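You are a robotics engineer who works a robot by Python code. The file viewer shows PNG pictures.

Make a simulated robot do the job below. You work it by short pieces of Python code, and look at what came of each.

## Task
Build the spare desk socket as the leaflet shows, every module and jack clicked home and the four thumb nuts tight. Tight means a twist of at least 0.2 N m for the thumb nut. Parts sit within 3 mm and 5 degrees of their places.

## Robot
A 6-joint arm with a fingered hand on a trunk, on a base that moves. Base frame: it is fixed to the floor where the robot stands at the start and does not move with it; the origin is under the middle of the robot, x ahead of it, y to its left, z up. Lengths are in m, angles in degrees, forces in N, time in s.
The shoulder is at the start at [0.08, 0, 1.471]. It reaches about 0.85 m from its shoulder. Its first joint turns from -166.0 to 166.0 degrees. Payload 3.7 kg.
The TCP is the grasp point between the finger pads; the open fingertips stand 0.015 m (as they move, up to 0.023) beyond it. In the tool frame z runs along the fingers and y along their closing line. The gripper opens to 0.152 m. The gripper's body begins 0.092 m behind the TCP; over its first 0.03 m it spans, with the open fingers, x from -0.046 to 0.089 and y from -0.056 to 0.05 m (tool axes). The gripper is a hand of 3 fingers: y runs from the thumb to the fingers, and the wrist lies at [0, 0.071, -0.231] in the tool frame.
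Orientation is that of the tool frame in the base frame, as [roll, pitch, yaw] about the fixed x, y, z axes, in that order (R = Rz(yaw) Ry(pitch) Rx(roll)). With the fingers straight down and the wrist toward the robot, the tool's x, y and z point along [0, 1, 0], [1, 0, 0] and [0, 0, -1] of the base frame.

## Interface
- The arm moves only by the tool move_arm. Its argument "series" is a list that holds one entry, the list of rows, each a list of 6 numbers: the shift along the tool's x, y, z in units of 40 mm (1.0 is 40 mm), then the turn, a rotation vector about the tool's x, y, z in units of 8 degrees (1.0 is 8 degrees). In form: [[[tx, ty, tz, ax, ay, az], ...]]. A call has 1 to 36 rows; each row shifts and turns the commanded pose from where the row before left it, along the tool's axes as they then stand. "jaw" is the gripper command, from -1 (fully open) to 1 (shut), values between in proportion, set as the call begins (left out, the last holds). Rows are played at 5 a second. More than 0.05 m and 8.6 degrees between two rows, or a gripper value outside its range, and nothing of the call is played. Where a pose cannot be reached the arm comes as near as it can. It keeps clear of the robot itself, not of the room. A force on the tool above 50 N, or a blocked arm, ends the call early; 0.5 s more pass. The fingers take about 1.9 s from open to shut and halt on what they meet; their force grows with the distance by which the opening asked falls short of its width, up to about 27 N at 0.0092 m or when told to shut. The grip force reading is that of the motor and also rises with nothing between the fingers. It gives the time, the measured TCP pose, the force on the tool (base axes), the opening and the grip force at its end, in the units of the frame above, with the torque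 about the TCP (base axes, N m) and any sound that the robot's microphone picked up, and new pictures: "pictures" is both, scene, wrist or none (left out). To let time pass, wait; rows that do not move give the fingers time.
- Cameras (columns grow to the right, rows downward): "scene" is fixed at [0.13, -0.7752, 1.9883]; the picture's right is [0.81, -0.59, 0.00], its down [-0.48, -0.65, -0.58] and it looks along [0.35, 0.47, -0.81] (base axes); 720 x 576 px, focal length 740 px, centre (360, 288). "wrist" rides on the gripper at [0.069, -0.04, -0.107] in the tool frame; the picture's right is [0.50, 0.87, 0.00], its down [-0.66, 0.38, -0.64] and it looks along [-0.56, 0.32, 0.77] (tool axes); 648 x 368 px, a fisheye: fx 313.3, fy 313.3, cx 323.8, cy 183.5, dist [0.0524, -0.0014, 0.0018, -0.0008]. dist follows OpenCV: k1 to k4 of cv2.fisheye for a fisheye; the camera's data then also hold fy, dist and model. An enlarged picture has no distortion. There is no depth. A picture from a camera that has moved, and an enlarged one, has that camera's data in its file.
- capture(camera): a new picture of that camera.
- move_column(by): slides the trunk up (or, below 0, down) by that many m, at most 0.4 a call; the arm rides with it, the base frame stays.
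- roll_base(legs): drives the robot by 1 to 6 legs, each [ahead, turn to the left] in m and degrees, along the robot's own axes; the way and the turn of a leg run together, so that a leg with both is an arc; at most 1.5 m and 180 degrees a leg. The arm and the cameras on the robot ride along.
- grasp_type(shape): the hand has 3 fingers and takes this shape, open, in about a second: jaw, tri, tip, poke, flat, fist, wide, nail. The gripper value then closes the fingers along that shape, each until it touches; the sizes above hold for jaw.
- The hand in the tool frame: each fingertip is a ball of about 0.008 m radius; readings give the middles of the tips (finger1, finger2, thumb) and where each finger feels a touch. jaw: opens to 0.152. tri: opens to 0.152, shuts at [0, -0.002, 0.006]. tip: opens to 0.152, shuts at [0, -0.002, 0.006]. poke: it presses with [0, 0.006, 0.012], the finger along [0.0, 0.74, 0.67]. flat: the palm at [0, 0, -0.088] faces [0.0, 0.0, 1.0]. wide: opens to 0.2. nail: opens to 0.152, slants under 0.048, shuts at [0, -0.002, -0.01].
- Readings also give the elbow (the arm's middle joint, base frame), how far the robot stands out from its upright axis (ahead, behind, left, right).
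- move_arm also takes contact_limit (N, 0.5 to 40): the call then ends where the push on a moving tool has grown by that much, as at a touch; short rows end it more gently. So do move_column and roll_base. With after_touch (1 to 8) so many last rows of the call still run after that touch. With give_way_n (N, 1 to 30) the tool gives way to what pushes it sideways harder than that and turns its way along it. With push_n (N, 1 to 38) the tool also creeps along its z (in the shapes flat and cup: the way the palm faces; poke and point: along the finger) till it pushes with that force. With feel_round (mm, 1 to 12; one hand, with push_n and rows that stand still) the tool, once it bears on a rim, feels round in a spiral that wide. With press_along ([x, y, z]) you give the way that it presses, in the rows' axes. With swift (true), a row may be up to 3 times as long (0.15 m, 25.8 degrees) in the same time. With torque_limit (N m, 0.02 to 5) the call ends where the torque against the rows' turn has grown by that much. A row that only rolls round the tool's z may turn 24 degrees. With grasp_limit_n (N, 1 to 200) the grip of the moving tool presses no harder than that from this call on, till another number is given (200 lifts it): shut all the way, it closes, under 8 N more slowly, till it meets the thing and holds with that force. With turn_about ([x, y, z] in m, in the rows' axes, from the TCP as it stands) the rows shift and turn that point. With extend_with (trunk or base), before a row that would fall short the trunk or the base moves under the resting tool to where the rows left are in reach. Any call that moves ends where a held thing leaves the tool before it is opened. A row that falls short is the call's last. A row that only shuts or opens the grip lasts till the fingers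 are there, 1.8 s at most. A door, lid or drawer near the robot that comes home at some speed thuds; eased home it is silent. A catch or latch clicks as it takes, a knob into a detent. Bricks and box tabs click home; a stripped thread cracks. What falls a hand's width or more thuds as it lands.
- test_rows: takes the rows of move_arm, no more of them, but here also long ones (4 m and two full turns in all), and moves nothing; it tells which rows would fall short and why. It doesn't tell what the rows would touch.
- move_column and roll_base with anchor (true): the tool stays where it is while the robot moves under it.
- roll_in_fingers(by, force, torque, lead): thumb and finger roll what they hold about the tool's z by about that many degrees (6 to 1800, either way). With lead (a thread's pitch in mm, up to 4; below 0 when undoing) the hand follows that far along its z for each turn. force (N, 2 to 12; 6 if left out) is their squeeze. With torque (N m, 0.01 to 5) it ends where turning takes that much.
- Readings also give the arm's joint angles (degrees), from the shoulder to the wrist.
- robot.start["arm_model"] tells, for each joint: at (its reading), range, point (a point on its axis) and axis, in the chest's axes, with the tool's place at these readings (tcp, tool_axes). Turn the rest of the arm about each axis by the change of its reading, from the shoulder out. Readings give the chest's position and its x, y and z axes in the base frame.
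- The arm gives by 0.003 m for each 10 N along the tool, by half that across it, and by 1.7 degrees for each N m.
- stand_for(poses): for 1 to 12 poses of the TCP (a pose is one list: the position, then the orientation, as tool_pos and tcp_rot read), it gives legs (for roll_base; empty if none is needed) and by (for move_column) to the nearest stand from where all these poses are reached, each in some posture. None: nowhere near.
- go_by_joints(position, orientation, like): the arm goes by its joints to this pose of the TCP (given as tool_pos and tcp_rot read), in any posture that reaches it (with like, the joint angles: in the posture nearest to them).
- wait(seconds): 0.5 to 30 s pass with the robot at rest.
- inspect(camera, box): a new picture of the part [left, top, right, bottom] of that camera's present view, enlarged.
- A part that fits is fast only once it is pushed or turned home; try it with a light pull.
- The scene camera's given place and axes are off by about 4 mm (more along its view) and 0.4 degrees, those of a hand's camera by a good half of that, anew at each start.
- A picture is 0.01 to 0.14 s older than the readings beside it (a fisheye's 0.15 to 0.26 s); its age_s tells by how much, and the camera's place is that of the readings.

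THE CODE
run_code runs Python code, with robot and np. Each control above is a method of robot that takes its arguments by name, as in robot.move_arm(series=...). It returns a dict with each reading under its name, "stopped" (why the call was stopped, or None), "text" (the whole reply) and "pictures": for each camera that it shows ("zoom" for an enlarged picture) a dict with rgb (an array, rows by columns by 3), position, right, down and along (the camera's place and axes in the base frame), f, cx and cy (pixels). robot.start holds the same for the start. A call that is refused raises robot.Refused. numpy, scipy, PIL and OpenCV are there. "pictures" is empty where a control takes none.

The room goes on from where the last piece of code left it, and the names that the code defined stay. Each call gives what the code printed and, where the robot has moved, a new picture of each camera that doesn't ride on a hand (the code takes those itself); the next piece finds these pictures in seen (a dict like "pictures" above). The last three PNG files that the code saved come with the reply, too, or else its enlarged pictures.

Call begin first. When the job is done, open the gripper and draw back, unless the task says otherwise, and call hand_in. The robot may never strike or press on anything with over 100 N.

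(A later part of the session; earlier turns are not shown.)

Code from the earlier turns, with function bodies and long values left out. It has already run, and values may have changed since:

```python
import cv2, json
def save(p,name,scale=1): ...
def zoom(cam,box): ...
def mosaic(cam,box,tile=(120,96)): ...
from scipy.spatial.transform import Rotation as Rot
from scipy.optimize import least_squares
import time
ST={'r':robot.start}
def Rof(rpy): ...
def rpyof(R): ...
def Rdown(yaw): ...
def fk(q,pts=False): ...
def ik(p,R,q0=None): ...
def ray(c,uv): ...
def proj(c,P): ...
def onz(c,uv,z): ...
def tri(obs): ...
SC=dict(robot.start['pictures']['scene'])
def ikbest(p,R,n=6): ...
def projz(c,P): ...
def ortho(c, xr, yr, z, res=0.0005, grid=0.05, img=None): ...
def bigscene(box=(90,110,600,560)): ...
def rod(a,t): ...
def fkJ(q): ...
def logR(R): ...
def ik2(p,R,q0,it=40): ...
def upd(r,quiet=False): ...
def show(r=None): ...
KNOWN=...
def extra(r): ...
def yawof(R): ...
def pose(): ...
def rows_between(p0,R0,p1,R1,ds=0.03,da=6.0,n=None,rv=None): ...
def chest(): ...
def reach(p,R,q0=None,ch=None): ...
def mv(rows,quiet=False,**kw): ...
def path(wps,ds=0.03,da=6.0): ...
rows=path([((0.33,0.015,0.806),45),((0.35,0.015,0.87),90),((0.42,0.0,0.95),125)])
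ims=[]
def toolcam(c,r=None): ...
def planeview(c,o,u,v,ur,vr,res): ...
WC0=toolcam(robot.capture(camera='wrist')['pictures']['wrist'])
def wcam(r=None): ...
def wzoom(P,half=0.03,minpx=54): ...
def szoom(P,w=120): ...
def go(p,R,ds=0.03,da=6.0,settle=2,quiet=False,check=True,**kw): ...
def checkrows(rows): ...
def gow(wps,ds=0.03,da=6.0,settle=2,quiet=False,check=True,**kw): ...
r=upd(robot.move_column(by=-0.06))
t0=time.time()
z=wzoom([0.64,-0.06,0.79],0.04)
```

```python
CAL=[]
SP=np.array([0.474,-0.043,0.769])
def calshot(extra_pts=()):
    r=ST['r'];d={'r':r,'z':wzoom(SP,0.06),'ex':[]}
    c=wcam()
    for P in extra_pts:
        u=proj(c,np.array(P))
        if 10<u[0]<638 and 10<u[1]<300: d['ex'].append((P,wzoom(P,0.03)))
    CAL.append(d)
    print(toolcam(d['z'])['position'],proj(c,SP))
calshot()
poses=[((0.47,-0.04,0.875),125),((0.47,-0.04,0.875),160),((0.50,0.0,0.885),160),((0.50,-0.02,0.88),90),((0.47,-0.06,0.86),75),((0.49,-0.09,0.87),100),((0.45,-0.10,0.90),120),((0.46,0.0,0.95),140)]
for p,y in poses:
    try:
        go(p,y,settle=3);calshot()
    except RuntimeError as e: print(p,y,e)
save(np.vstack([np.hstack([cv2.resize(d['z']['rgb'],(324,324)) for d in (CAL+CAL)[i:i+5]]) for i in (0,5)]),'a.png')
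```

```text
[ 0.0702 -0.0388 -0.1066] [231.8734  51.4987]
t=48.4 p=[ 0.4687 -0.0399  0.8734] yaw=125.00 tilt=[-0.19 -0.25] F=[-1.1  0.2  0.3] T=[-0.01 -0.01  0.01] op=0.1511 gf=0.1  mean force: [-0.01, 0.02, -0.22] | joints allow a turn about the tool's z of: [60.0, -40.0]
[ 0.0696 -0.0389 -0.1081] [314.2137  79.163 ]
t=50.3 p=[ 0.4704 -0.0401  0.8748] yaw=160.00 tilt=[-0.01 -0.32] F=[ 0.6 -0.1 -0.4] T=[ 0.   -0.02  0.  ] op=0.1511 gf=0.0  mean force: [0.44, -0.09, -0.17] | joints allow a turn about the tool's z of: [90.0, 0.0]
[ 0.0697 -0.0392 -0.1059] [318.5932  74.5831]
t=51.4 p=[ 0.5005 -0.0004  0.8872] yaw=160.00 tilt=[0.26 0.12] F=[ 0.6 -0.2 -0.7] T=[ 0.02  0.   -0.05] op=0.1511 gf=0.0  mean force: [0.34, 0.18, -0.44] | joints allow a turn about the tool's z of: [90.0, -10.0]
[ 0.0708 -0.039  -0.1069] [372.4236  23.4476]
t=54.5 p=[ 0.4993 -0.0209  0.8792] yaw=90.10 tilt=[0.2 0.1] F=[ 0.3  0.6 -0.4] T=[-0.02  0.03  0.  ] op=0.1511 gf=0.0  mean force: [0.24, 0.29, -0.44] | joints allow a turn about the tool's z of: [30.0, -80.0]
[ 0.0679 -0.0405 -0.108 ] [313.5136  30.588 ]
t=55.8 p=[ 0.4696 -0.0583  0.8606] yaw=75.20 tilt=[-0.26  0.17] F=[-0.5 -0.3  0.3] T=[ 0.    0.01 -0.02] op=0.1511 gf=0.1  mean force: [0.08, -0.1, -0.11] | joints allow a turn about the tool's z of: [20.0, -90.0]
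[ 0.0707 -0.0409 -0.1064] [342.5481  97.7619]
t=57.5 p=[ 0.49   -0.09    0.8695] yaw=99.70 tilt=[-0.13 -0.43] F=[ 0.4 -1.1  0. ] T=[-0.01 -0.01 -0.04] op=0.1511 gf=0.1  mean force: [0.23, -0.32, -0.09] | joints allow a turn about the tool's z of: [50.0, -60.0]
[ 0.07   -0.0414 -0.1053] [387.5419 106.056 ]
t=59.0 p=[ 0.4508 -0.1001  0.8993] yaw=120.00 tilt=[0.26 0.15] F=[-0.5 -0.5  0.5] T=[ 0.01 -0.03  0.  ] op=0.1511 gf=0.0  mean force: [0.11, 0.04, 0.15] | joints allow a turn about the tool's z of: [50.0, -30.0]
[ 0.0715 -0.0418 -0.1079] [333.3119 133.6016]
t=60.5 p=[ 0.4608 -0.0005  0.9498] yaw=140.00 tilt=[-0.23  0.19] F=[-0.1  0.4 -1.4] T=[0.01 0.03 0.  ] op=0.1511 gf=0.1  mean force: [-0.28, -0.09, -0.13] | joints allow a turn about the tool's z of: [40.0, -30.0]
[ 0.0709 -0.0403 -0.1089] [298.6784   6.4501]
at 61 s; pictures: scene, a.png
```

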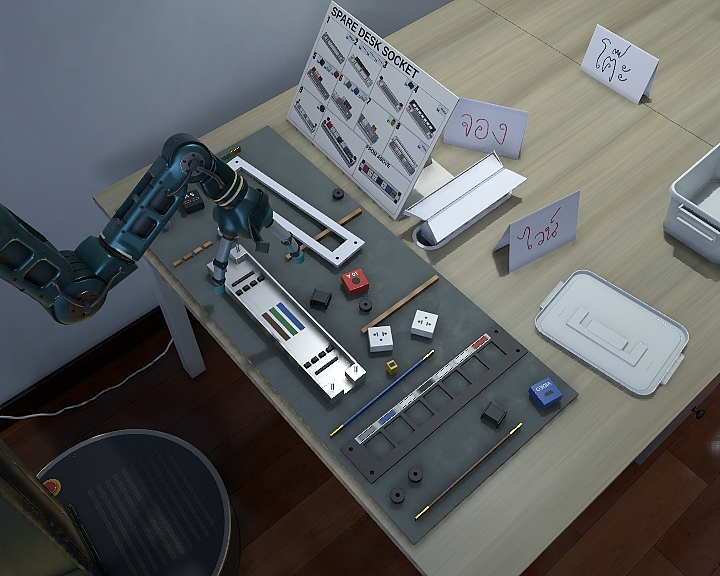

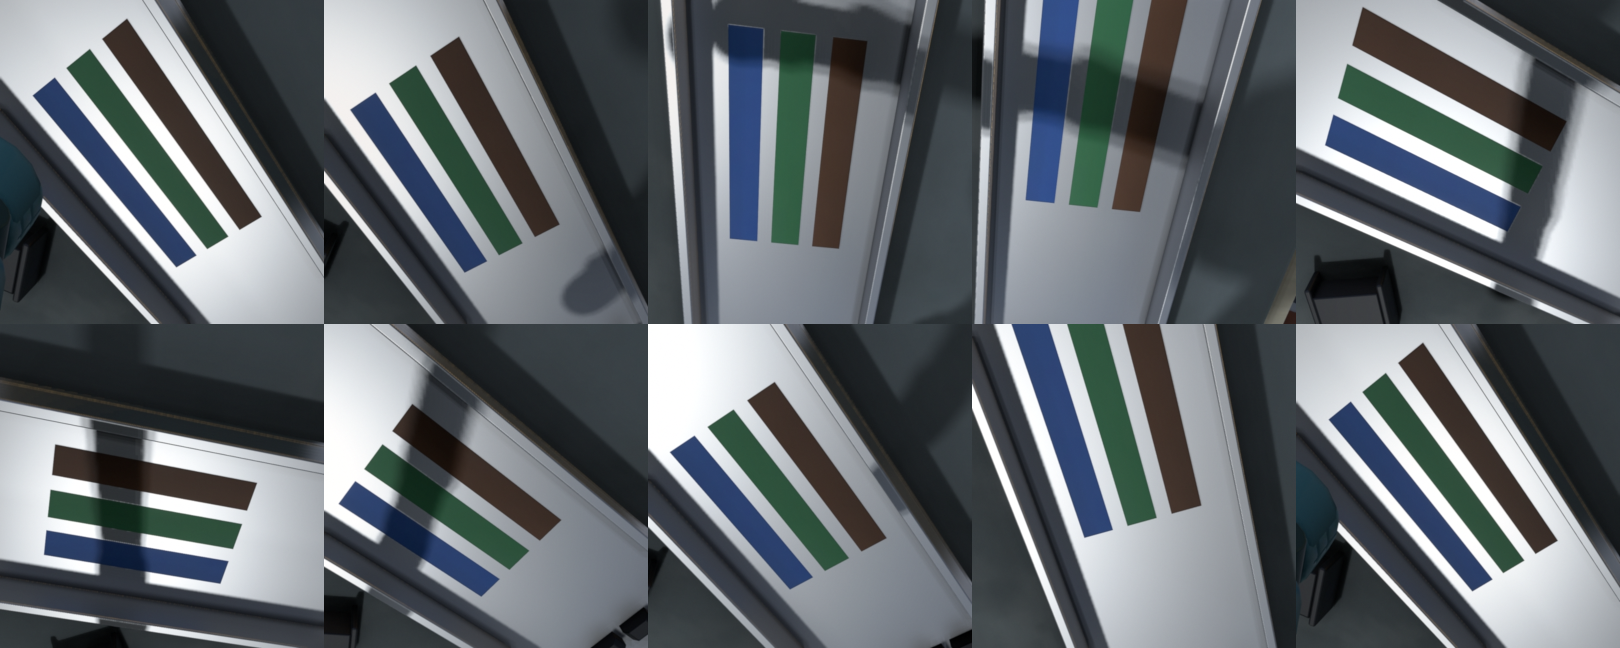

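```python
from scipy.ndimage import map_coordinates,gaussian_filter
def prep(c,sig=1.0):
    if '_g' not in c:
        a=np.sqrt(c['rgb'].astype(np.float32)+4)*16
        c['_g']=cv2.GaussianBlur(a,(0,0),sig)
    return c['_g']
def samp(g,uv):
    sh=uv.shape[:-1];u=uv.reshape(-1,2).astype(np.float64)
    out=np.stack([map_coordinates(g[...,k],[u[:,1]-.5,u[:,0]-.5],order=1,mode='nearest') for k in range(3)],-1)
    return out.reshape(sh+(3,))
def segpts(segs,step=0.003,margin=0.001):
    P=[];D=[]
    for a,b in segs:
        a=np.array(a,float);b=np.array(b,float);L=np.linalg.norm(b-a);d=(b-a)/L
        m=min(margin,L/4);n=max(2,int((L-2*m)/step)+1)
        for s in np.linspace(m,L-m,n): P.append(a+d*s);D.append(d)
    return np.array(P),np.array(D)
def circpts(c,r,n=24,a0=0,a1=360):
    t=np.radians(np.linspace(a0,a1,n,endpoint=False))
    return np.array(c)+r*np.stack([np.cos(t),np.sin(t),0*t],1),np.stack([-np.sin(t),np.cos(t),0*t],1)
def rect(x0,x1,y0,y1,z):
    c=[(x0,y0,z),(x1,y0,z),(x1,y1,z),(x0,y1,z)]
    return [(c[i],c[(i+1)%4]) for i in range(4)]
def cat(*ms): return np.vstack([m[0] for m in ms]),np.vstack([m[1] for m in ms])
def findedges(c,P,D,rng,thr=2.0):
    g=prep(c);uv=proj(c,P);t=proj(c,P+D*1e-4)-uv;t/=np.linalg.norm(t,axis=1)[:,None]+1e-12
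    n=np.stack([-t[:,1],t[:,0]],1);H,Wd=g.shape[:2]
    ok=(uv[:,0]>3)&(uv[:,0]<Wd-3)&(uv[:,1]>3)&(uv[:,1]<H-3)&((P-c['position'])@c['along']>0)
    s=np.arange(-rng-1,rng+1.01,0.5)
    pr=sum(samp(g,uv[:,None]+s[None,:,None]*n[:,None]+k*t[:,None]) for k in (-1.5,0,1.5))/3
    gr=np.linalg.norm(pr[:,2:]-pr[:,:-2],axis=-1);s2=s[1:-1]
    wgt=gr*np.exp(-0.5*(s2/(rng*0.9))**2)
    k=np.clip(wgt.argmax(1),1,len(s2)-2);i=np.arange(len(P))
    for _ in range(2): k=np.clip(k+(gr[i,k+1]>gr[i,k])-0-(gr[i,k-1]>gr[i,k])*1,1,len(s2)-2)
    a,b,cc=gr[i,k-1],gr[i,k],gr[i,k+1]
    off=s2[k]+0.5*np.clip(0.5*(a-cc)/(a-2*b+cc-1e-9),-1,1)
    ok&=(b>thr)&(b>=a)&(b>=cc)
    return ok,uv+off[:,None]*n,n
def T2(x):  # x,y,z,yaw[,rx,ry]
    R=Rot.from_euler('z',x[3],degrees=True).as_matrix()
    if len(x)>4: R=R@Rot.from_rotvec(np.radians([x[4],x[5],0])).as_matrix()
    return np.array(x[:3]),R
def place(model,x):
    p,R=T2(x);return model[0]@R.T+p,model[1]@R.T
def pxper(c,P): return c['f']/max(1e-3,(np.mean(P,0)-c['position'])@c['along'])
def coarse(c,model,x,span=0.006,step=0.0005,yaws=(0,)):
    g=prep(c);best=None
    if '_gx' not in c:
        gg=cv2.GaussianBlur(g,(0,0),1.5);c['_gx']=cv2.Sobel(gg,cv2.CV_32F,1,0)/8;c['_gy']=cv2.Sobel(gg,cv2.CV_32F,0,1)/8
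    H,Wd=g.shape[:2];ds=np.arange(-span,span+1e-9,step);G=np.array([(a,b,0) for a in ds for b in ds])
    for dy in yaws:
        xx=np.array(x,float);xx[3]+=dy;P,D=place(model,xx)
        uv=proj(c,P);t=proj(c,P+D*1e-4)-uv;t/=np.linalg.norm(t,axis=1)[:,None]+1e-12;n=np.stack([-t[:,1],t[:,0]],1)
        U=proj(c,P[None]+G[:,None]);iu=np.floor(U).astype(int)
        ins=(iu[...,0]>=0)&(iu[...,0]<Wd)&(iu[...,1]>=0)&(iu[...,1]<H)
        a=np.clip(iu[...,0],0,Wd-1);b=np.clip(iu[...,1],0,H-1)
        sc=(np.sqrt(np.linalg.norm(c['_gx'][b,a]*n[None,:,0,None]+c['_gy'][b,a]*n[None,:,1,None],axis=-1))*ins).mean(1)
        k=sc.argmax()
        if best is None or sc[k]>best[0]: xx[:3]+=G[k];best=(sc[k],xx)
    return best[1]
def fit(cams,model,x0,free=(0,1,3),rngs=(0.0015,0.0008,0.0005),thr=2.0,verbose=True,ret=False):
    x=np.array(x0,float);free=list(free);scl=np.array([1e-3,1e-3,1e-3,1,1,1]+[1e-3]*10)[free]
    mods=model if isinstance(model,list) else [model]*len(cams)
    def pl(m,xx): return place(m(xx) if callable(m) else m,xx[:6])
    for rg in rngs:
        obs=[]
        for c,m in zip(cams,mods):
            P,D=pl(m,x);k=pxper(c,P)
            obs.append(findedges(c,P,D,max(2.0,rg*k),thr)+(k,))
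        def f(v):
            xx=x.copy();xx[free]+=v*scl
            return np.concatenate([(((proj(c,pl(m,xx)[0])-e)*n).sum(1)/k*1000)[ok] for c,m,(ok,e,n,k) in zip(cams,mods,obs)]+[v*0.01])
        s=least_squares(f,np.zeros(len(free)),loss='cauchy',f_scale=max(0.1,rg*250),diff_step=None)
        x[free]+=s.x*scl
    if verbose: print('fit',x,'n',[int(o[0].sum()) for o in obs],'med %.2f mm inl %.2f'%(np.median(np.abs(s.fun)),np.mean(np.abs(s.fun)<0.3)))
    return (x,obs) if ret else x
def draw(c,models,col=(255,0,255),scale=1):
    im=np.ascontiguousarray(cv2.resize(c['rgb'],None,fx=scale,fy=scale,interpolation=cv2.INTER_CUBIC))
    if not isinstance(models,list): models=[models]
    for m in models:
        P=m[0] if isinstance(m,tuple) else np.atleast_2d(m)
        for u in proj(c,P)*scale:
            if abs(u).max()<1e4: cv2.circle(im,(int((u[0]-.5)*16),int((u[1]-.5)*16)),16,col,-1,cv2.LINE_AA,4)
    return im
# tray frame: X along length (to robot's right), Y to far side ; yaw about -85.5
def stripes(L=0.08,Wd=0.012,pitch=0.018): return segpts(sum([rect(-L/2,L/2,k*pitch-Wd/2,k*pitch+Wd/2,0) for k in (-1,0,1)],[]))
STR=stripes()
x0=[0.474,-0.043,0.769,-85.5,0,0]
zs=szoom(SP)
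xs=coarse(zs,STR,x0,0.008);xs=fit([zs],lambda x:stripes(*x[6:9]),np.r_[xs,0.08,0.012,0.018],free=(0,1,3,6,7,8))
ims=[]
for d in CAL:
    xx=coarse(d['z'],STR,x0,0.008);xx=fit([d['z']],STR,xx,free=(0,1,2,3),rngs=(0.002,0.001,0.0005))
    d['x'],d['obs']=fit([d['z']],STR,xx,free=(0,1,2,3,4,5),ret=True)
    ims.append(draw(d['z'],place(STR,d['x'])))
save(np.vstack([np.hstack(ims[:2]),np.hstack(ims[4:6])]),'a.png')
```

```text
fit [  0.4792  -0.0428   0.769  -85.3799   0.       0.       0.0805   0.0121   0.0181] n [186] med 0.02 mm inl 1.00
fit [  0.4825  -0.035    0.7689 -85.7555   0.       0.    ] n [138] med 0.08 mm inl 1.00
fit [  0.4824  -0.035    0.769  -85.8289  -0.0841  -0.1568] n [138] med 0.08 mm inl 1.00
fit [  0.4824  -0.035    0.769  -85.674    0.       0.    ] n [138] med 0.07 mm inl 1.00
fit [  0.4824  -0.035    0.7689 -85.6557   0.0675   0.0739] n [138] med 0.07 mm inl 1.00
fit [  0.4822  -0.0468   0.7668 -85.6831   0.       0.    ] n [186] med 0.05 mm inl 1.00
fit [  0.4822  -0.0468   0.7667 -85.6784  -0.0719   0.1581] n [186] med 0.04 mm inl 1.00
fit [  0.4822  -0.0351   0.7677 -85.6685   0.       0.    ] n [137] med 0.04 mm inl 1.00
fit [  0.4822  -0.0351   0.7676 -85.6731  -0.2629   0.036 ] n [137] med 0.04 mm inl 1.00
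fit [  0.4659  -0.0479   0.7697 -85.5553   0.       0.    ] n [141] med 0.07 mm inl 0.90
fit [  0.4659  -0.048    0.7699 -85.4358  -0.4873   0.5963] n [142] med 0.07 mm inl 0.91
fit [  0.4824  -0.04     0.7681 -85.6647   0.       0.    ] n [150] med 0.08 mm inl 1.00
fit [  0.4822  -0.04     0.7686 -85.6965  -0.2762  -0.0737] n [150] med 0.08 mm inl 1.00
fit [  0.4825  -0.0367   0.7674 -85.5945   0.       0.    ] n [145] med 0.06 mm inl 1.00
fit [  0.4825  -0.037    0.7676 -85.5058  -0.1031   0.2624] n [145] med 0.05 mm inl 1.00
fit [  0.4824  -0.0361   0.7692 -85.5598   0.       0.    ] n [138] med 0.05 mm inl 1.00
fit [  0.4824  -0.0361   0.769  -85.471    0.1347   0.2656] n [138] med 0.06 mm inl 1.00
fit [  0.4816  -0.0385   0.7686 -85.8932   0.       0.    ] n [131] med 0.06 mm inl 1.00
fit [  0.4816  -0.0385   0.7689 -85.8902  -0.3314   0.0137] n [131] med 0.06 mm inl 1.00
at 61 s; pictures: a.png
```

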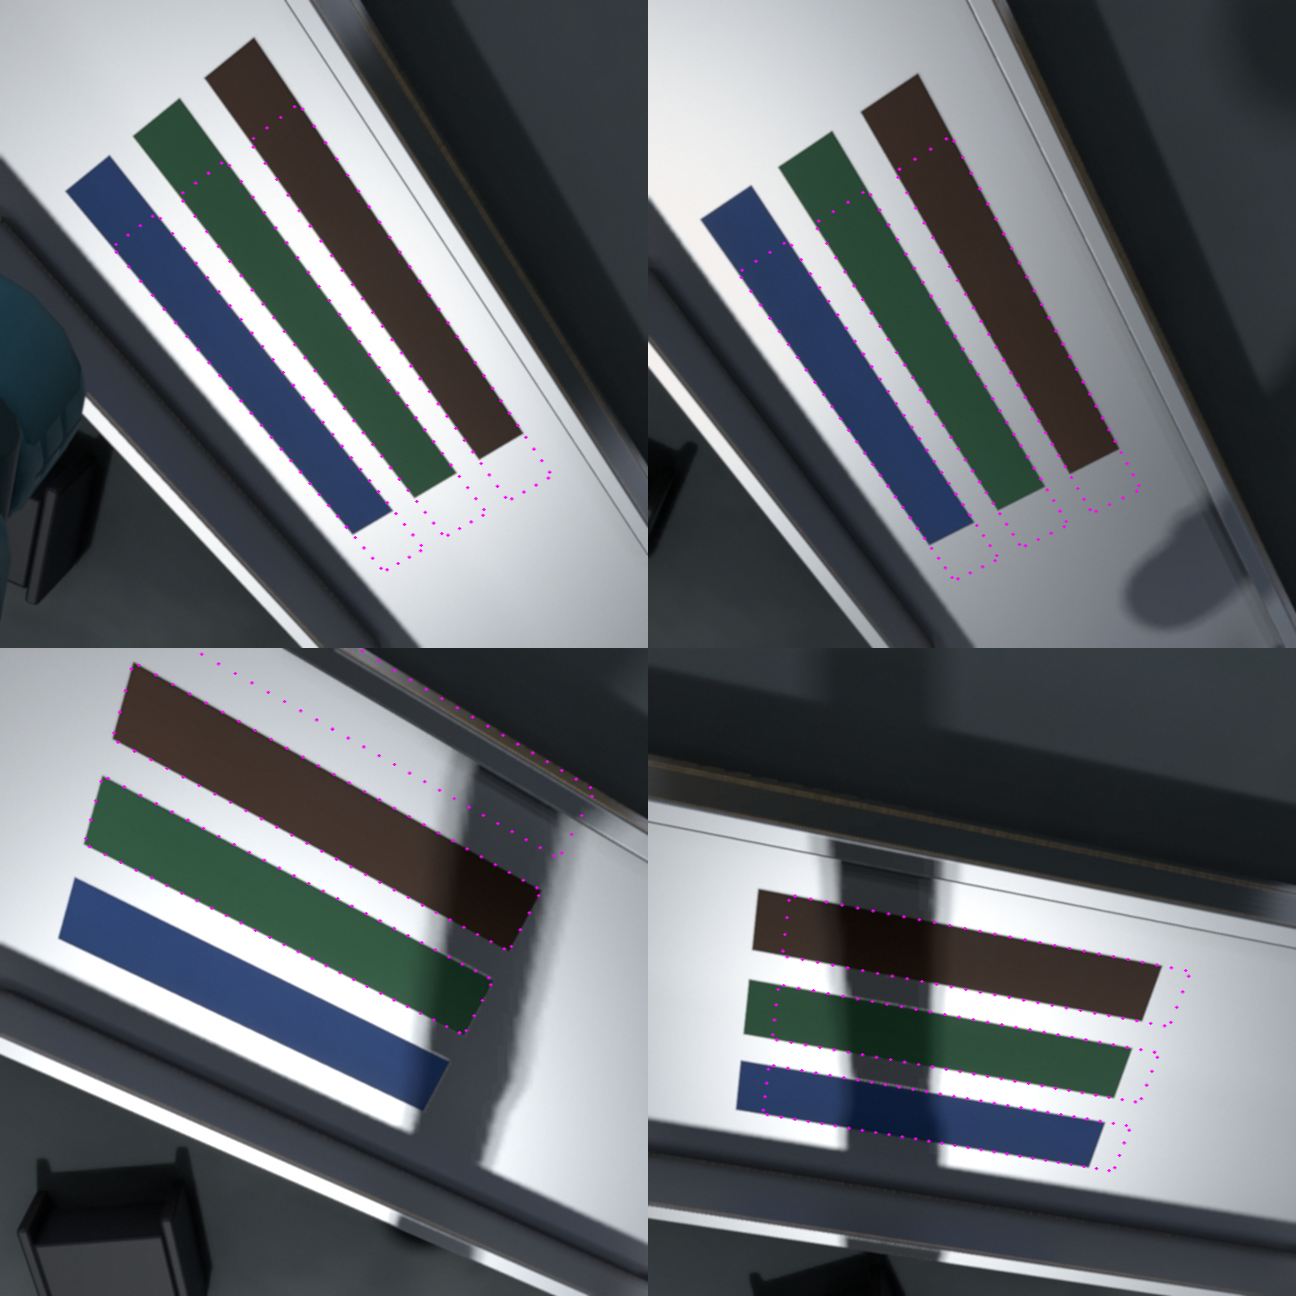

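```python
x0=[0.4823,-0.047,0.768,-85.65,0,0]
for d in CAL:
    xx=coarse(d['z'],STR,x0,0.003);xx=fit([d['z']],STR,xx,free=(0,1,2,3),rngs=(0.002,0.001,0.0005),verbose=False)
    d['x'],d['obs']=fit([d['z']],STR,xx,free=(0,1,2,3,4,5),ret=True)
def corr(c,e):
    # e: rotvec(deg) and shift(mm) in camera axes
    A=np.stack([c['right'],c['down'],c['along']],1);U,_,Vt=np.linalg.svd(A);A=U@Vt
    d=dict(c);d['position']=c['position']+A@np.array(e[3:6])/1000
    A=A@Rot.from_rotvec(np.radians(e[:3])).as_matrix();d['right'],d['down'],d['along']=A.T
    if len(e)>6: d['f']=c['f']*(1+e[6]/100)
    return d
def fB(v,per=False):
    out=[]
    for d in CAL:
        ok,e,n,k=d['obs'][0]
        P,_=place(STR,[v[6]/1000,v[7]/1000,v[8]/1000,v[9],0,0])
        out.append((((proj(corr(d['z'],v[:6]),P)-e)*n).sum(1)/k*1000)[ok])
    return out if per else np.concatenate(out+[v[:3]*0.5,v[3:6]*0.05])
s=least_squares(fB,np.r_[np.zeros(6),482.3,-47,768,-85.65],loss='soft_l1',f_scale=0.3)
print(s.x,[round(float(np.sqrt(np.mean(o**2))),2) for o in fB(s.x,True)])
for d in CAL: fit([corr(d['z'],s.x[:6])],STR,d['x'][:4],free=(0,1,2,3))
```

```text
fit [  0.4831  -0.046    0.7692 -85.755   -0.1878   0.0065] n [186] med 0.06 mm inl 1.00
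fit [  0.4832  -0.046    0.769  -85.6423   0.0499   0.1463] n [186] med 0.07 mm inl 1.00
fit [  0.4822  -0.0468   0.7667 -85.6784  -0.0719   0.1581] n [186] med 0.04 mm inl 1.00
fit [  0.4832  -0.0477   0.7677 -85.6801  -0.0648   0.0768] n [149] med 0.03 mm inl 1.00
fit [  0.4838  -0.0465   0.7698 -85.5678  -0.2693   0.0498] n [186] med 0.07 mm inl 1.00
fit [  0.4828  -0.0458   0.7683 -85.6382  -0.0844   0.068 ] n [186] med 0.08 mm inl 1.00
fit [  0.4832  -0.0466   0.7675 -85.5703  -0.0543   0.0978] n [186] med 0.04 mm inl 1.00
fit [  0.4832  -0.0471   0.7691 -85.5209   0.0039   0.1231] n [186] med 0.04 mm inl 1.00
fit [  0.4823  -0.0482   0.7687 -85.8683  -0.1766   0.1595] n [139] med 0.06 mm inl 1.00
[  -0.3567    0.214     0.2892   -1.4728   86.6885 -106.4729  482.8662  -47.1291  906.4806  -85.8406] [0.12, 0.83, 0.27, 0.46, 0.14, 0.2, 0.14, 0.25, 0.47]
fit [  0.468   -0.0441   0.8251 -85.9841] n [56] med 0.03 mm inl 0.98
fit [  0.4848  -0.0451   0.7657 -85.8576] n [44] med 0.01 mm inl 1.00
fit [  0.4812  -0.0474   0.7945 -85.7404] n [43] med 0.02 mm inl 0.98
fit [  0.4848  -0.0484   0.7676 -85.4102] n [9] med 0.01 mm inl 0.69
fit [  0.4848  -0.0462   0.7639 -85.7577] n [60] med 0.01 mm inl 0.97
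fit [  0.4823  -0.0469   0.7684 -85.8241] n [86] med 0.05 mm inl 0.68
fit [  0.4826  -0.0484   0.7718 -85.668 ] n [37] med 0.05 mm inl 0.95
fit [  0.4888  -0.0304   0.7326 -85.8028] n [58] med 0.07 mm inl 1.00
fit [  0.4823  -0.0482   0.7687 -85.8683] n [0] med 0.00 mm inl 1.00
at 61 s; pictures: none, as the robot has not moved
```

```python
CMD={'p':np.array(ST['r']['tool_pos']),'R':Rof(ST['r']['tcp_rot'])}
def meas(r=None):
    r=r or ST['r'];return np.array(r['tool_pos']),Rof(r['tcp_rot'])
def pose(): return CMD['p'].copy(),CMD['R'].copy()
def resync():
    CMD['p'],CMD['R']=meas()
LOG=[]
def mv(rows,quiet=False,sync=None,**kw):
    r=robot.move_arm(series=[rows],**kw);upd(r,True)
    p,R=pose()
    for rw in rows:
        p=p+R@(np.array(rw[:3])*0.04);R=R@Rot.from_rotvec(np.radians(np.array(rw[3:])*8)).as_matrix()
    CMD['p'],CMD['R']=p,R
    pm,Rm=meas();dp=(pm-p)*1000;dr=np.degrees(logR(Rm@R.T))
    if r['stopped'] or sync or 'push_n' in kw or 'give_way_n' in kw or np.linalg.norm(dp)>8:
        resync()
        if not quiet: show(r);print('   (resync) dp',np.round(dp,1))
    else:
        LOG.append(np.r_[dp,dr])
        if not quiet: show(r);print('   dp',np.round(dp,1),'dr',np.round(dr,2))
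    return r
def extra(r):
    return ' | '.join(l for l in r['text'].split('\n') if not l.startswith(KNOWN+('joints allow',)))
def tilt(yaw,ax,ay): return Rdown(yaw)@Rot.from_rotvec(np.radians([ax,ay,0])).as_matrix()
def calshot():
    d={'r':ST['r'],'z':wzoom(SP,0.06),'cmd':pose()};CAL.append(d);print(proj(wcam(),SP))
SP=np.array([0.483,-0.047,0.768])
poses=[((0.48,-0.05,0.88),tilt(125,0,0)),((0.47,-0.07,0.88),tilt(125,12,20)),((0.47,-0.04,0.88),tilt(125,-20,12)),((0.49,-0.07,0.88),tilt(125,20,-12)),((0.47,-0.08,0.88),tilt(125,-10,-15)),((0.48,-0.05,0.88),tilt(125,0,0)),((0.48,-0.05,0.86),tilt(125,0,0)),((0.49,-0.06,0.86),tilt(110,0,0)),((0.48,-0.05,0.88),tilt(125,0,0))]
for p,y in poses:
    try:
        go(p,y,settle=3);calshot()
    except RuntimeError as e: print(p,e)
for d in CAL[9:]:
    xx=coarse(d['z'],STR,[0.483,-0.047,0.768,-85.65,0,0],0.003);xx=fit([d['z']],STR,xx,free=(0,1,2,3),rngs=(0.002,0.001,0.0005),verbose=False)
    d['x'],d['obs']=fit([d['z']],STR,xx,free=(0,1,2,3,4,5),ret=True)
```

```text
t=61.8 p=[ 0.4812 -0.0486  0.8806] yaw=124.80 tilt=[ 0.2  -0.11] F=[-0.4  0.6  0.4] T=[ 0.01 -0.03 -0.01] op=0.1511 gf=0.0  mean force: [0.15, -0.01, -0.35]
   dp [1.2 1.4 0.6] dr [-0.11 -0.2  -0.2 ]
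[322.4309  77.9843]
t=63.3 p=[ 0.47   -0.0679  0.8813] yaw=126.89 tilt=[ -9.07 -20.64] F=[ 1.  -0.5  0.1] T=[-0.01  0.06 -0.01] op=0.1511 gf=0.1  mean force: [0.29, 0.25, -0.19]
   dp [-0.   2.1  1.3] dr [ 0.06 -0.25 -0.17]
[320.9618 164.0762]
t=65.2 p=[ 0.4696 -0.0398  0.8819] yaw=123.05 tilt=[-20.4    9.12] F=[ 0.  -0.1  0.1] T=[-0.02  0.   -0.01] op=0.1512 gf=0.0  mean force: [0.09, 0.15, -0.05]
   dp [-0.4  0.2  1.9] dr [-0.07 -0.37  0.15]
[239.5346  83.5135]
t=67.5 p=[ 0.4903 -0.0708  0.882 ] yaw=123.02 tilt=[20.68 -9.  ] F=[0.8 1.  0. ] T=[-0.02  0.02 -0.01] op=0.1512 gf=0.0  mean force: [0.37, -0.18, 0.13]
   dp [ 0.3 -0.8  2. ] dr [0.18 0.08 0.23]
[405.9822 106.7093]
t=69.4 p=[ 0.4696 -0.0801  0.8799] yaw=126.25 tilt=[ 6.46 16.48] F=[-0.7  0.6  0.9] T=[ 0.    0.04 -0.04] op=0.1512 gf=0.0  mean force: [0.17, 0.07, -0.48]
   dp [-0.4 -0.1 -0.1] dr [-0.04  0.   -0.06]
[322.5628  72.1129]
t=70.9 p=[ 0.479  -0.0501  0.8823] yaw=124.70 tilt=[-0.16 -0.47] F=[-0.6 -0.2  0.2] T=[ 0.01 -0.02  0.  ] op=0.1512 gf=0.1  mean force: [0.05, 0.11, -0.04]
   dp [-1.  -0.1  2.3] dr [-0.47  0.16 -0.3 ]
[320.1872  81.3108]
t=71.8 p=[ 0.4775 -0.0507  0.8606] yaw=124.90 tilt=[-0.13 -0.34] F=[-0.2 -0.2 -0.7] T=[ 0.03 -0.01 -0.02] op=0.1512 gf=0.1  mean force: [0.03, 0.09, -0.39]
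   dp [-2.5 -0.7  0.6] dr [-0.34  0.13 -0.1 ]
[318.1039  93.9978]
t=73.1 p=[ 0.4885 -0.061   0.8605] yaw=110.20 tilt=[-0.15 -0.16] F=[-0.6  0.1 -0.2] T=[-0.02 -0.04  0.  ] op=0.1512 gf=0.1  mean force: [0.02, -0.58, -0.03]
   dp [-1.5 -1.   0.5] dr [-0.16  0.15  0.2 ]
[342.4312  95.9202]
t=74.4 p=[ 0.4784 -0.0494  0.8811] yaw=125.00 tilt=[-0.05 -0.28] F=[ 0.8 -0.5  0.9] T=[-0.02 -0.01  0.02] op=0.1512 gf=0.0  mean force: [0.24, -0.12, -0.14]
   dp [-1.6  0.6  1.1] dr [-0.28  0.05  0.  ]
[319.0193  80.8288]
fit [  0.4846  -0.0467   0.7681 -85.6166   0.0201   0.1737] n [186] med 0.06 mm inl 1.00
fit [  0.4809  -0.0468   0.7667 -85.6492  -0.1108   0.2592] n [186] med 0.06 mm inl 1.00
fit [  0.484   -0.0463   0.769  -85.7813  -0.0219   0.165 ] n [186] med 0.05 mm inl 1.00
fit [  0.4829  -0.0465   0.7668 -85.6806  -0.0277   0.1278] n [186] med 0.06 mm inl 1.00
fit [  0.4819  -0.0458   0.7682 -85.747   -0.3133   0.2413] n [186] med 0.03 mm inl 1.00
fit [  0.4837  -0.0473   0.7685 -85.6367  -0.0634   0.2779] n [186] med 0.06 mm inl 1.00
fit [  0.4833  -0.0466   0.7681 -85.7149   0.0781   0.1428] n [186] med 0.06 mm inl 1.00
fit [  0.4833  -0.0462   0.7683 -85.5945  -0.0416   0.2151] n [186] med 0.05 mm inl 1.00
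fit [  0.4835  -0.0477   0.7671 -85.6987  -0.0352   0.2304] n [186] med 0.06 mm inl 1.00
at 74 s; pictures: scene, 134_zoom.png, 136_zoom.png, 138_zoom.png
```

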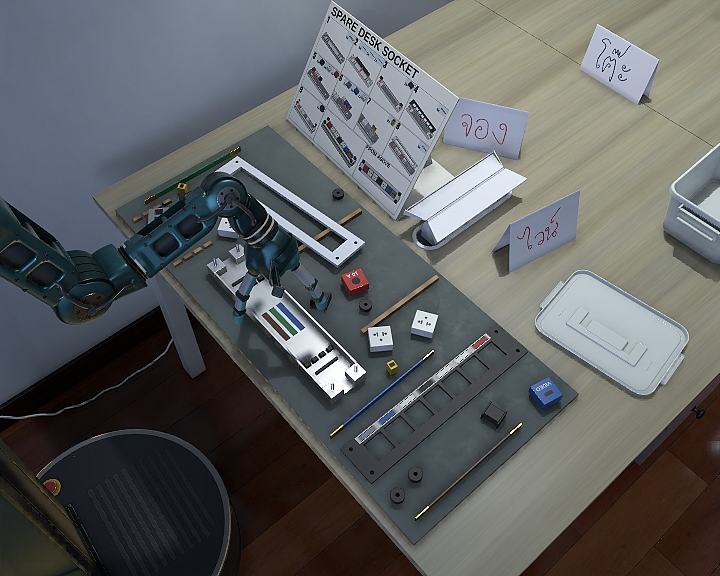

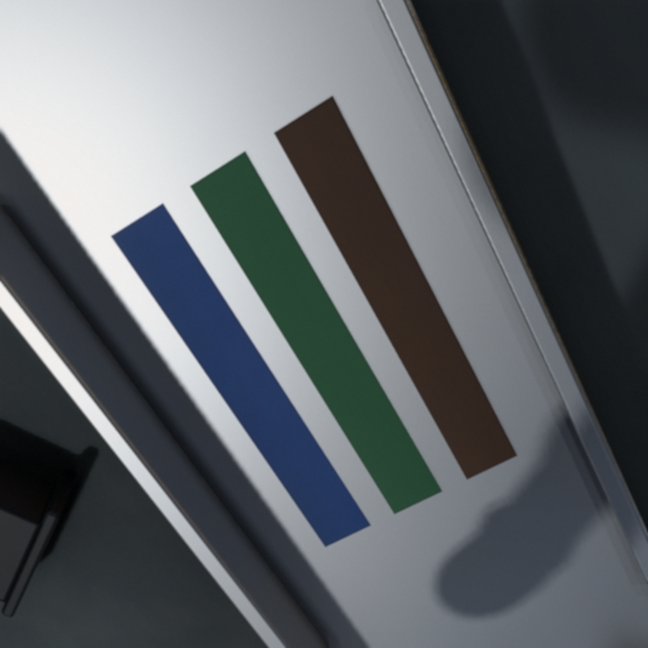

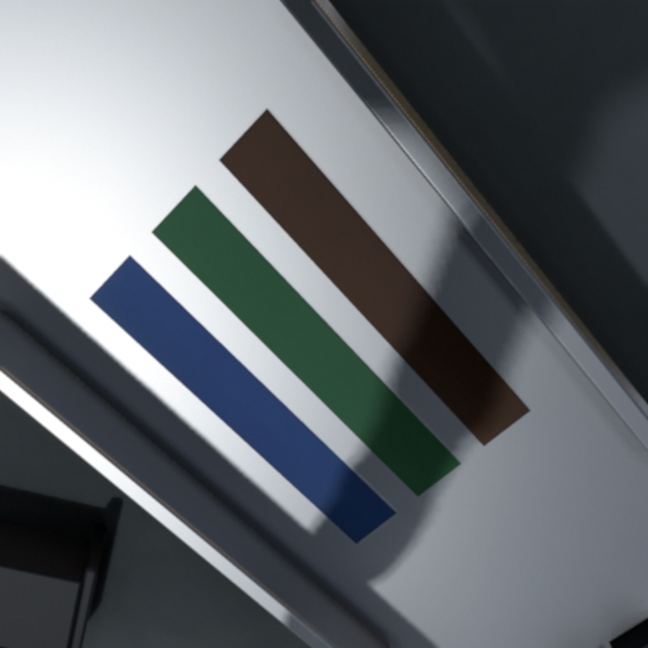

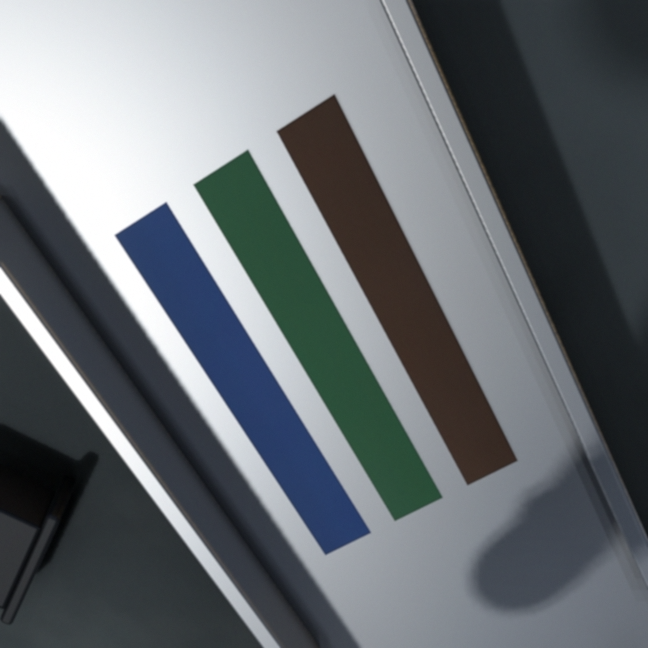

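```python
def axes(c):
    A=np.stack([c['right'],c['down'],c['along']],1);U,_,Vt=np.linalg.svd(A);return U@Vt
# nominal mount = mean of reported
tc=[toolcam(d['z'],d['r']) for d in CAL]
MP=np.mean([c['position'] for c in tc],0);MA=Rot.from_matrix([axes(c) for c in tc]).mean().as_matrix()
print(MP,np.std([c['position'] for c in tc],0)*1000,MA, np.std([np.degrees(logR(axes(c)@MA.T)) for c in tc],0))
def tool_from_cam(c):
    R=axes(c)@MA.T;return c['position']-R@MP,R
def avgpose(a,b,w=0.5):
    return a[0]*(1-w)+b[0]*w, Rot.from_rotvec(logR(b[1]@a[1].T)*w).as_matrix()@a[1]
# true camera in stripe frame
for d in CAL:
    p,R=T2(d['x']);d['cs']=(R.T@(d['z']['position']-p),R.T@axes(d['z']))
def vis_tool(d,v):
    p,R=T2([v[6]/1000,v[7]/1000,v[8]/1000,v[9]])
    cp=p+R@d['cs'][0];cA=R@d['cs'][1]
    mp=MP+MA@v[3:6]/1000;mA=MA@Rot.from_rotvec(np.radians(v[:3])).as_matrix()
    Rt=cA@mA.T;return cp-Rt@mp,Rt
def fB(v,which,per=False):
    out=[]
    for d in CAL:
        a=meas(d['r']);b=tool_from_cam(d['z'])
        m={'r':a,'c':b,'avg':avgpose(a,b)}[which] if which!='cmd' else d.get('cmd')
        if m is None: continue
        p,R=vis_tool(d,v)
        out.append(np.r_[(p-m[0])*1000,np.degrees(logR(R@m[1].T))*4])
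    return np.array(out) if per else np.concatenate(out+[v[:3]*2,v[3:6]*0.25])
for which in ['r','c','avg','cmd']:
    s=least_squares(fB,np.r_[np.zeros(6),483,-47,768,-85.65],args=(which,))
    o=fB(s.x,which,True);print(which,s.x,o.std(0)/[1,1,1,4,4,4])
    if which=='avg': VB=s.x.copy()
print(fB(VB,'cmd',True)/[1,1,1,4,4,4])
```

```text
[ 0.0702 -0.04   -0.1066] [0.9234 1.0109 1.0434] [[ 0.5    -0.6632 -0.5569]
 [ 0.866   0.3824  0.3222]
 [-0.0007 -0.6434  0.7655]] [0.0763 0.0908 0.0709]
r [  0.086   -0.1282  -0.0398  -0.9428   0.8918   1.3124 484.9871 -46.1816 767.5865 -85.7225] [0.553  0.5232 0.6882 0.0898 0.1356 0.0871]
c [  0.0865  -0.1945   0.0401  -0.9011   0.0855  -0.281  484.2769 -47.8068 768.3105 -85.8295] [0.7242 0.6368 0.8533 0.0769 0.1213 0.0837]
avg [  0.0862  -0.1612   0.      -0.9223   0.4886   0.5161 484.6322 -46.9941 767.9481 -85.7759] [0.4642 0.3642 0.612  0.0714 0.122  0.077 ]
cmd [  0.2357  -0.2503  -0.0537  -1.1293  -0.2743  -0.5336 485.0276 -48.7637 767.0219 -85.7709] [0.7761 0.8535 0.434  0.1418 0.1684 0.1733]
[[ 0.6795  1.6532  1.2195 -0.1467  0.0038 -0.1976]
 [-0.2942  1.2224  1.6227 -0.2051 -0.2863 -0.1855]
 [-0.4505  0.6025  1.3717 -0.0439 -0.2409  0.2394]
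 [ 0.0387 -0.4036  1.2969  0.0019  0.0283  0.2165]
 [-0.7021  0.1009 -0.0795 -0.0525 -0.2737  0.0949]
 [-1.4262  0.6425  1.4468 -0.4386  0.0643 -0.1952]
 [-2.0771 -0.716   0.5628 -0.3389  0.2172 -0.1333]
 [-0.9134 -1.1182  0.4117 -0.15    0.0382  0.0492]
 [-1.2084  0.1473  1.5141 -0.3482  0.0629 -0.0493]]
at 74 s; pictures: none, as the robot has not moved
```

```python
TMP=MP+MA@VB[3:6]/1000;TMA=MA@Rot.from_rotvec(np.radians(VB[:3])).as_matrix()
WC0['position']=TMP;WC0['right'],WC0['down'],WC0['along']=TMA.T
def fixw(c,r=None):
    p,R=avgpose(meas(r),tool_from_cam(c))
    d={k:v for k,v in c.items() if not k.startswith('_')};d['position']=p+R@TMP;d['right'],d['down'],d['along']=(R@TMA).T;d['tool']=(p,R)
    return d
def wz(P,half=0.03):
    z=wzoom(P,half)
    return None if z is None else fixw(z)
TR=np.array([0.4846,-0.047,0.768,-85.75])
def trp(x,y,z):
    p,R=T2(TR);return p+R@np.array([x,y,z])
def totray(P):
    p,R=T2(TR);return (np.array(P)-p)@R
TV=[]
for (x,y,z,yaw) in [(-0.14,0,0.10,100),(-0.15,0.0,0.085,150),(0.16,0,0.10,90),(0.18,0.0,0.085,135)]:
    go(trp(x,y,z),yaw,settle=3,quiet=True)
    TV.append(wz(trp(np.sign(x)*0.155,0,0.01),0.06))
save(np.vstack([np.hstack([v['rgb'] for v in TV[:2]]),np.hstack([v['rgb'] for v in TV[2:]])]),'a.png')
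```

```text
at 84 s; pictures: scene, a.png
```

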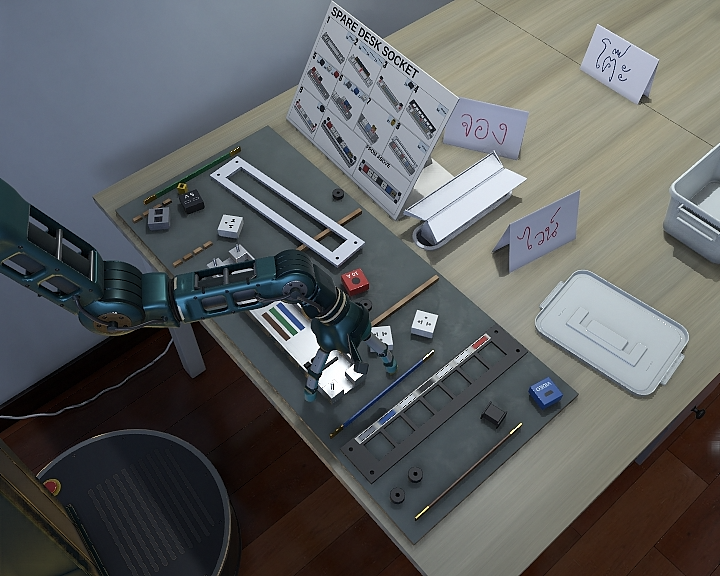

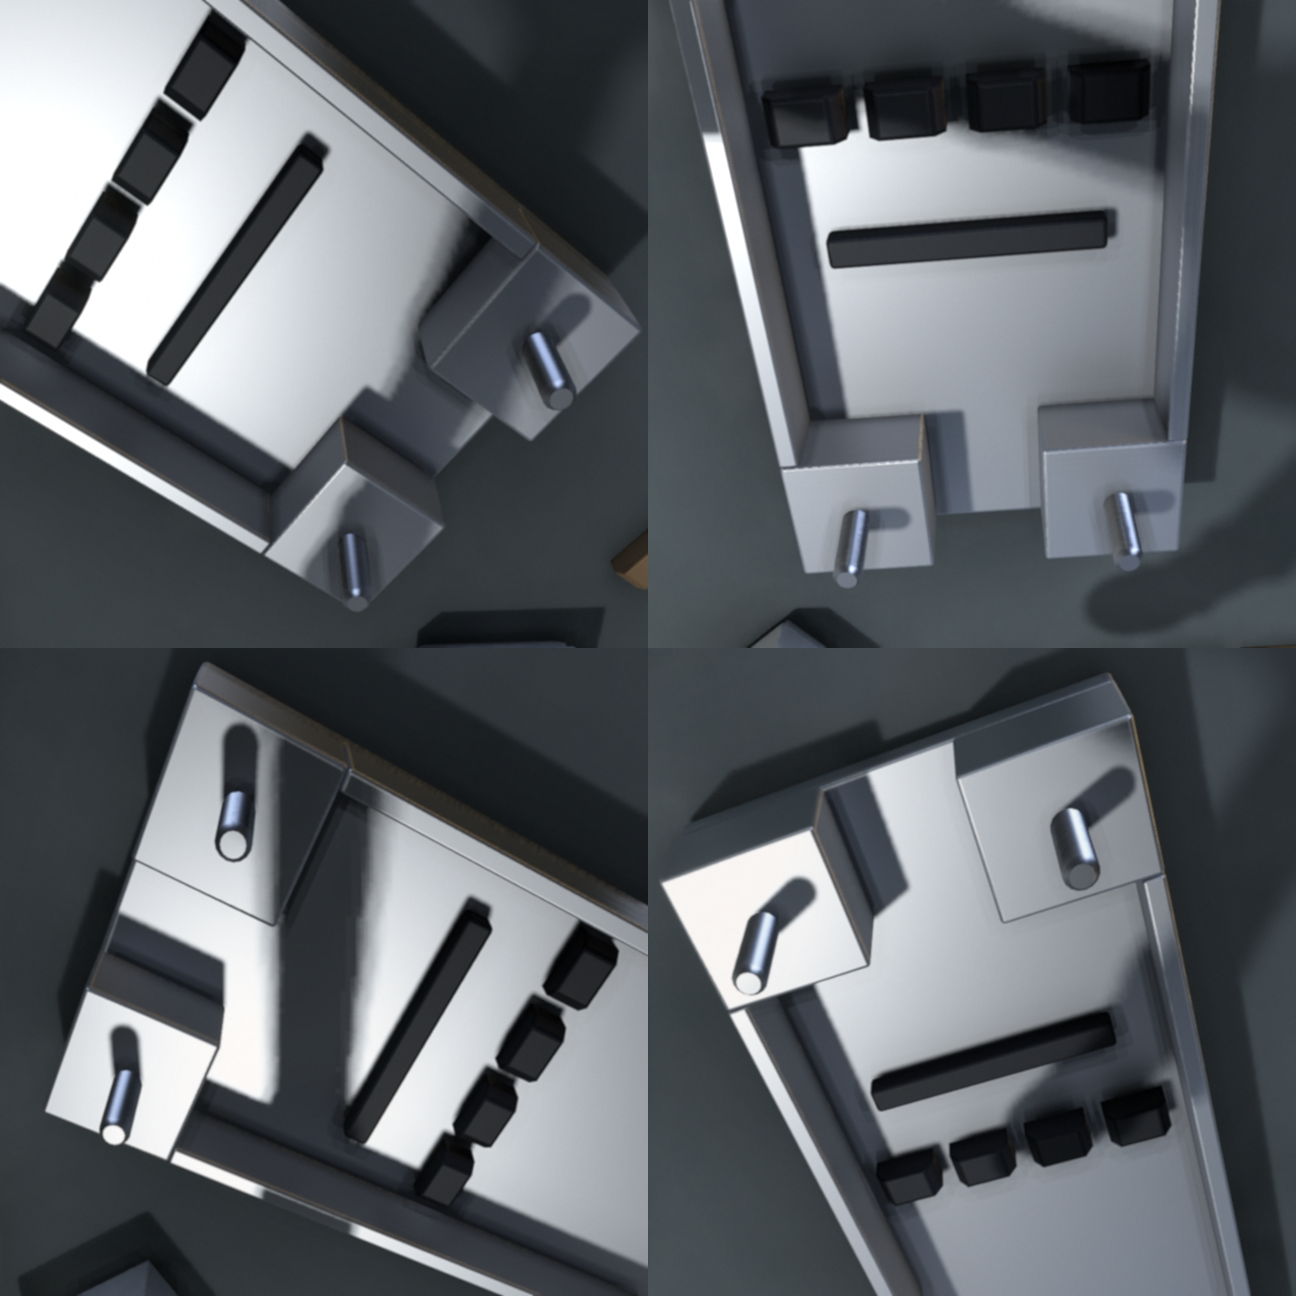

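```python
def t2(a,b,A,B_):
    P,e=tri([(A,a),(B_,b)]);return np.round(totray(P)*1000,1),e
A,B_=TV[0],TV[1]
for n,a,b in [('stud near top',(560,398),(1129-648,562)),('stud far top',(357,603),(846-648,579)),('post near outer',(640,330),(1178-648,549)),('post near inner out',(531,440),(1047-648,557)),('post near inner in',(432,370),(1045-648,451)),('post near wall',(538,244),(1186-648,442)),('far inner in',(346,463),(919-648,461)),('far inner out',(443,527),(934-648,565)),('far wall',(266,553),(782-648,468)),('far inner bottom',(343,418),(922-648,414)),('stop',(322,164),(1106-648,246)),('stop2',(165,385),(833-648,267))]:
    print(n,*t2(a,b,A,B_))
A,B_=TV[2],TV[3]
for n,a,b in [('stud near top',(233,845-648),(1082-648,875-648)),('stud far top',(114,1133-648),(748-648,982-648)),('post near outer',(195,686-648),(1131-648,715-648)),('post near inner out',(135,861-648),(959-648,780-648)),('post near inner in',(274,925-648),(1004-648,921-648)),('far inner in',(217,1046-648),(868-648,965-648)),('far outer',(46,1111-648),(662-648,882-648)),('far inner out',(89,989-648),(813-648,829-648)),('near outer bottom',(205,661-648),(1110-648,674-648))]:
    print(n,*t2(a,b,A,B_))
def trayortho(c,xr,yr,z,res=0.0002,g=0.01,gam=1.0):
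    p,R=T2(TR)
    im=planeview(c,p+[0,0,z],R[:,0],-R[:,1],xr,(-yr[1],-yr[0]),res)
    if gam!=1: im=(255*(im/255.)**gam).astype(np.uint8)
    for a in np.arange(np.ceil(xr[0]/g)*g,xr[1],g):
        for b in np.arange(np.ceil(yr[0]/g)*g,yr[1],g):
            cv2.drawMarker(im,(int(round((a-xr[0])/res)),int(round((yr[1]-b)/res))),(255,255,0) if abs(b)<1e-6 else (255,0,255),cv2.MARKER_CROSS,5,1)
        cv2.putText(im,'%d'%round(a*1000),(int((a-xr[0])/res)-12,12),cv2.FONT_HERSHEY_SIMPLEX,0.4,(0,255,255),1)
    return im
save(np.vstack([np.hstack([trayortho(TV[i],(-0.15,-0.1),(-0.045,0.045),z,0.000125,gam=0.55) for i in (0,1)]+[trayortho(TV[i],(0.1,0.15),(-0.045,0.045),z,0.000125,gam=0.55) for i in (2,3)]) for z in (0.008,)]),'a.png')
```

```text
stud near top [-186.4  -28.    39.2] [1.01, 1.01]
stud far top [-185.8   28.1   40.1] [0.76, 0.76]
post near outer [-200.   -41.8   17.9] [0.98, 0.98]
post near inner out [-200.5  -12.7   17.2] [0.89, 0.89]
post near inner in [-173.   -12.9   18.2] [0.56, 0.56]
post near wall [-172.8  -42.    17.8] [1.12, 1.12]
far inner in [-172.3   12.9   19.2] [0.9, 0.9]
far inner out [-198.6   12.5   20.2] [0.79, 0.79]
far wall [-172.7   41.7   17.8] [0.74, 0.74]
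far inner bottom [-173.3   13.3   -2.2] [0.66, 0.66]
stop [-136.2  -27.1    3.6] [1.58, 1.58]
stop2 [-135.3   25.7    7.1] [1.12, 1.12]
stud near top [185.1 -27.2  38.9] [0.2, 0.2]
stud far top [185.1  29.7  38.3] [0.38, 0.38]
post near outer [198.9 -41.1  17.6] [0.18, 0.18]
post near inner out [198.5 -12.1  18.6] [0.17, 0.17]
post near inner in [171.4 -12.1  17.1] [0.29, 0.29]
far inner in [171.8  14.2  18. ] [0.4, 0.4]
far outer [198.5  43.3  17.1] [0.24, 0.24]
far inner out [198.6  14.1  17.5] [0.21, 0.21]
near outer bottom [199.1 -41.3  -7.2] [0.4, 0.4]
at 84 s; pictures: a.png
```

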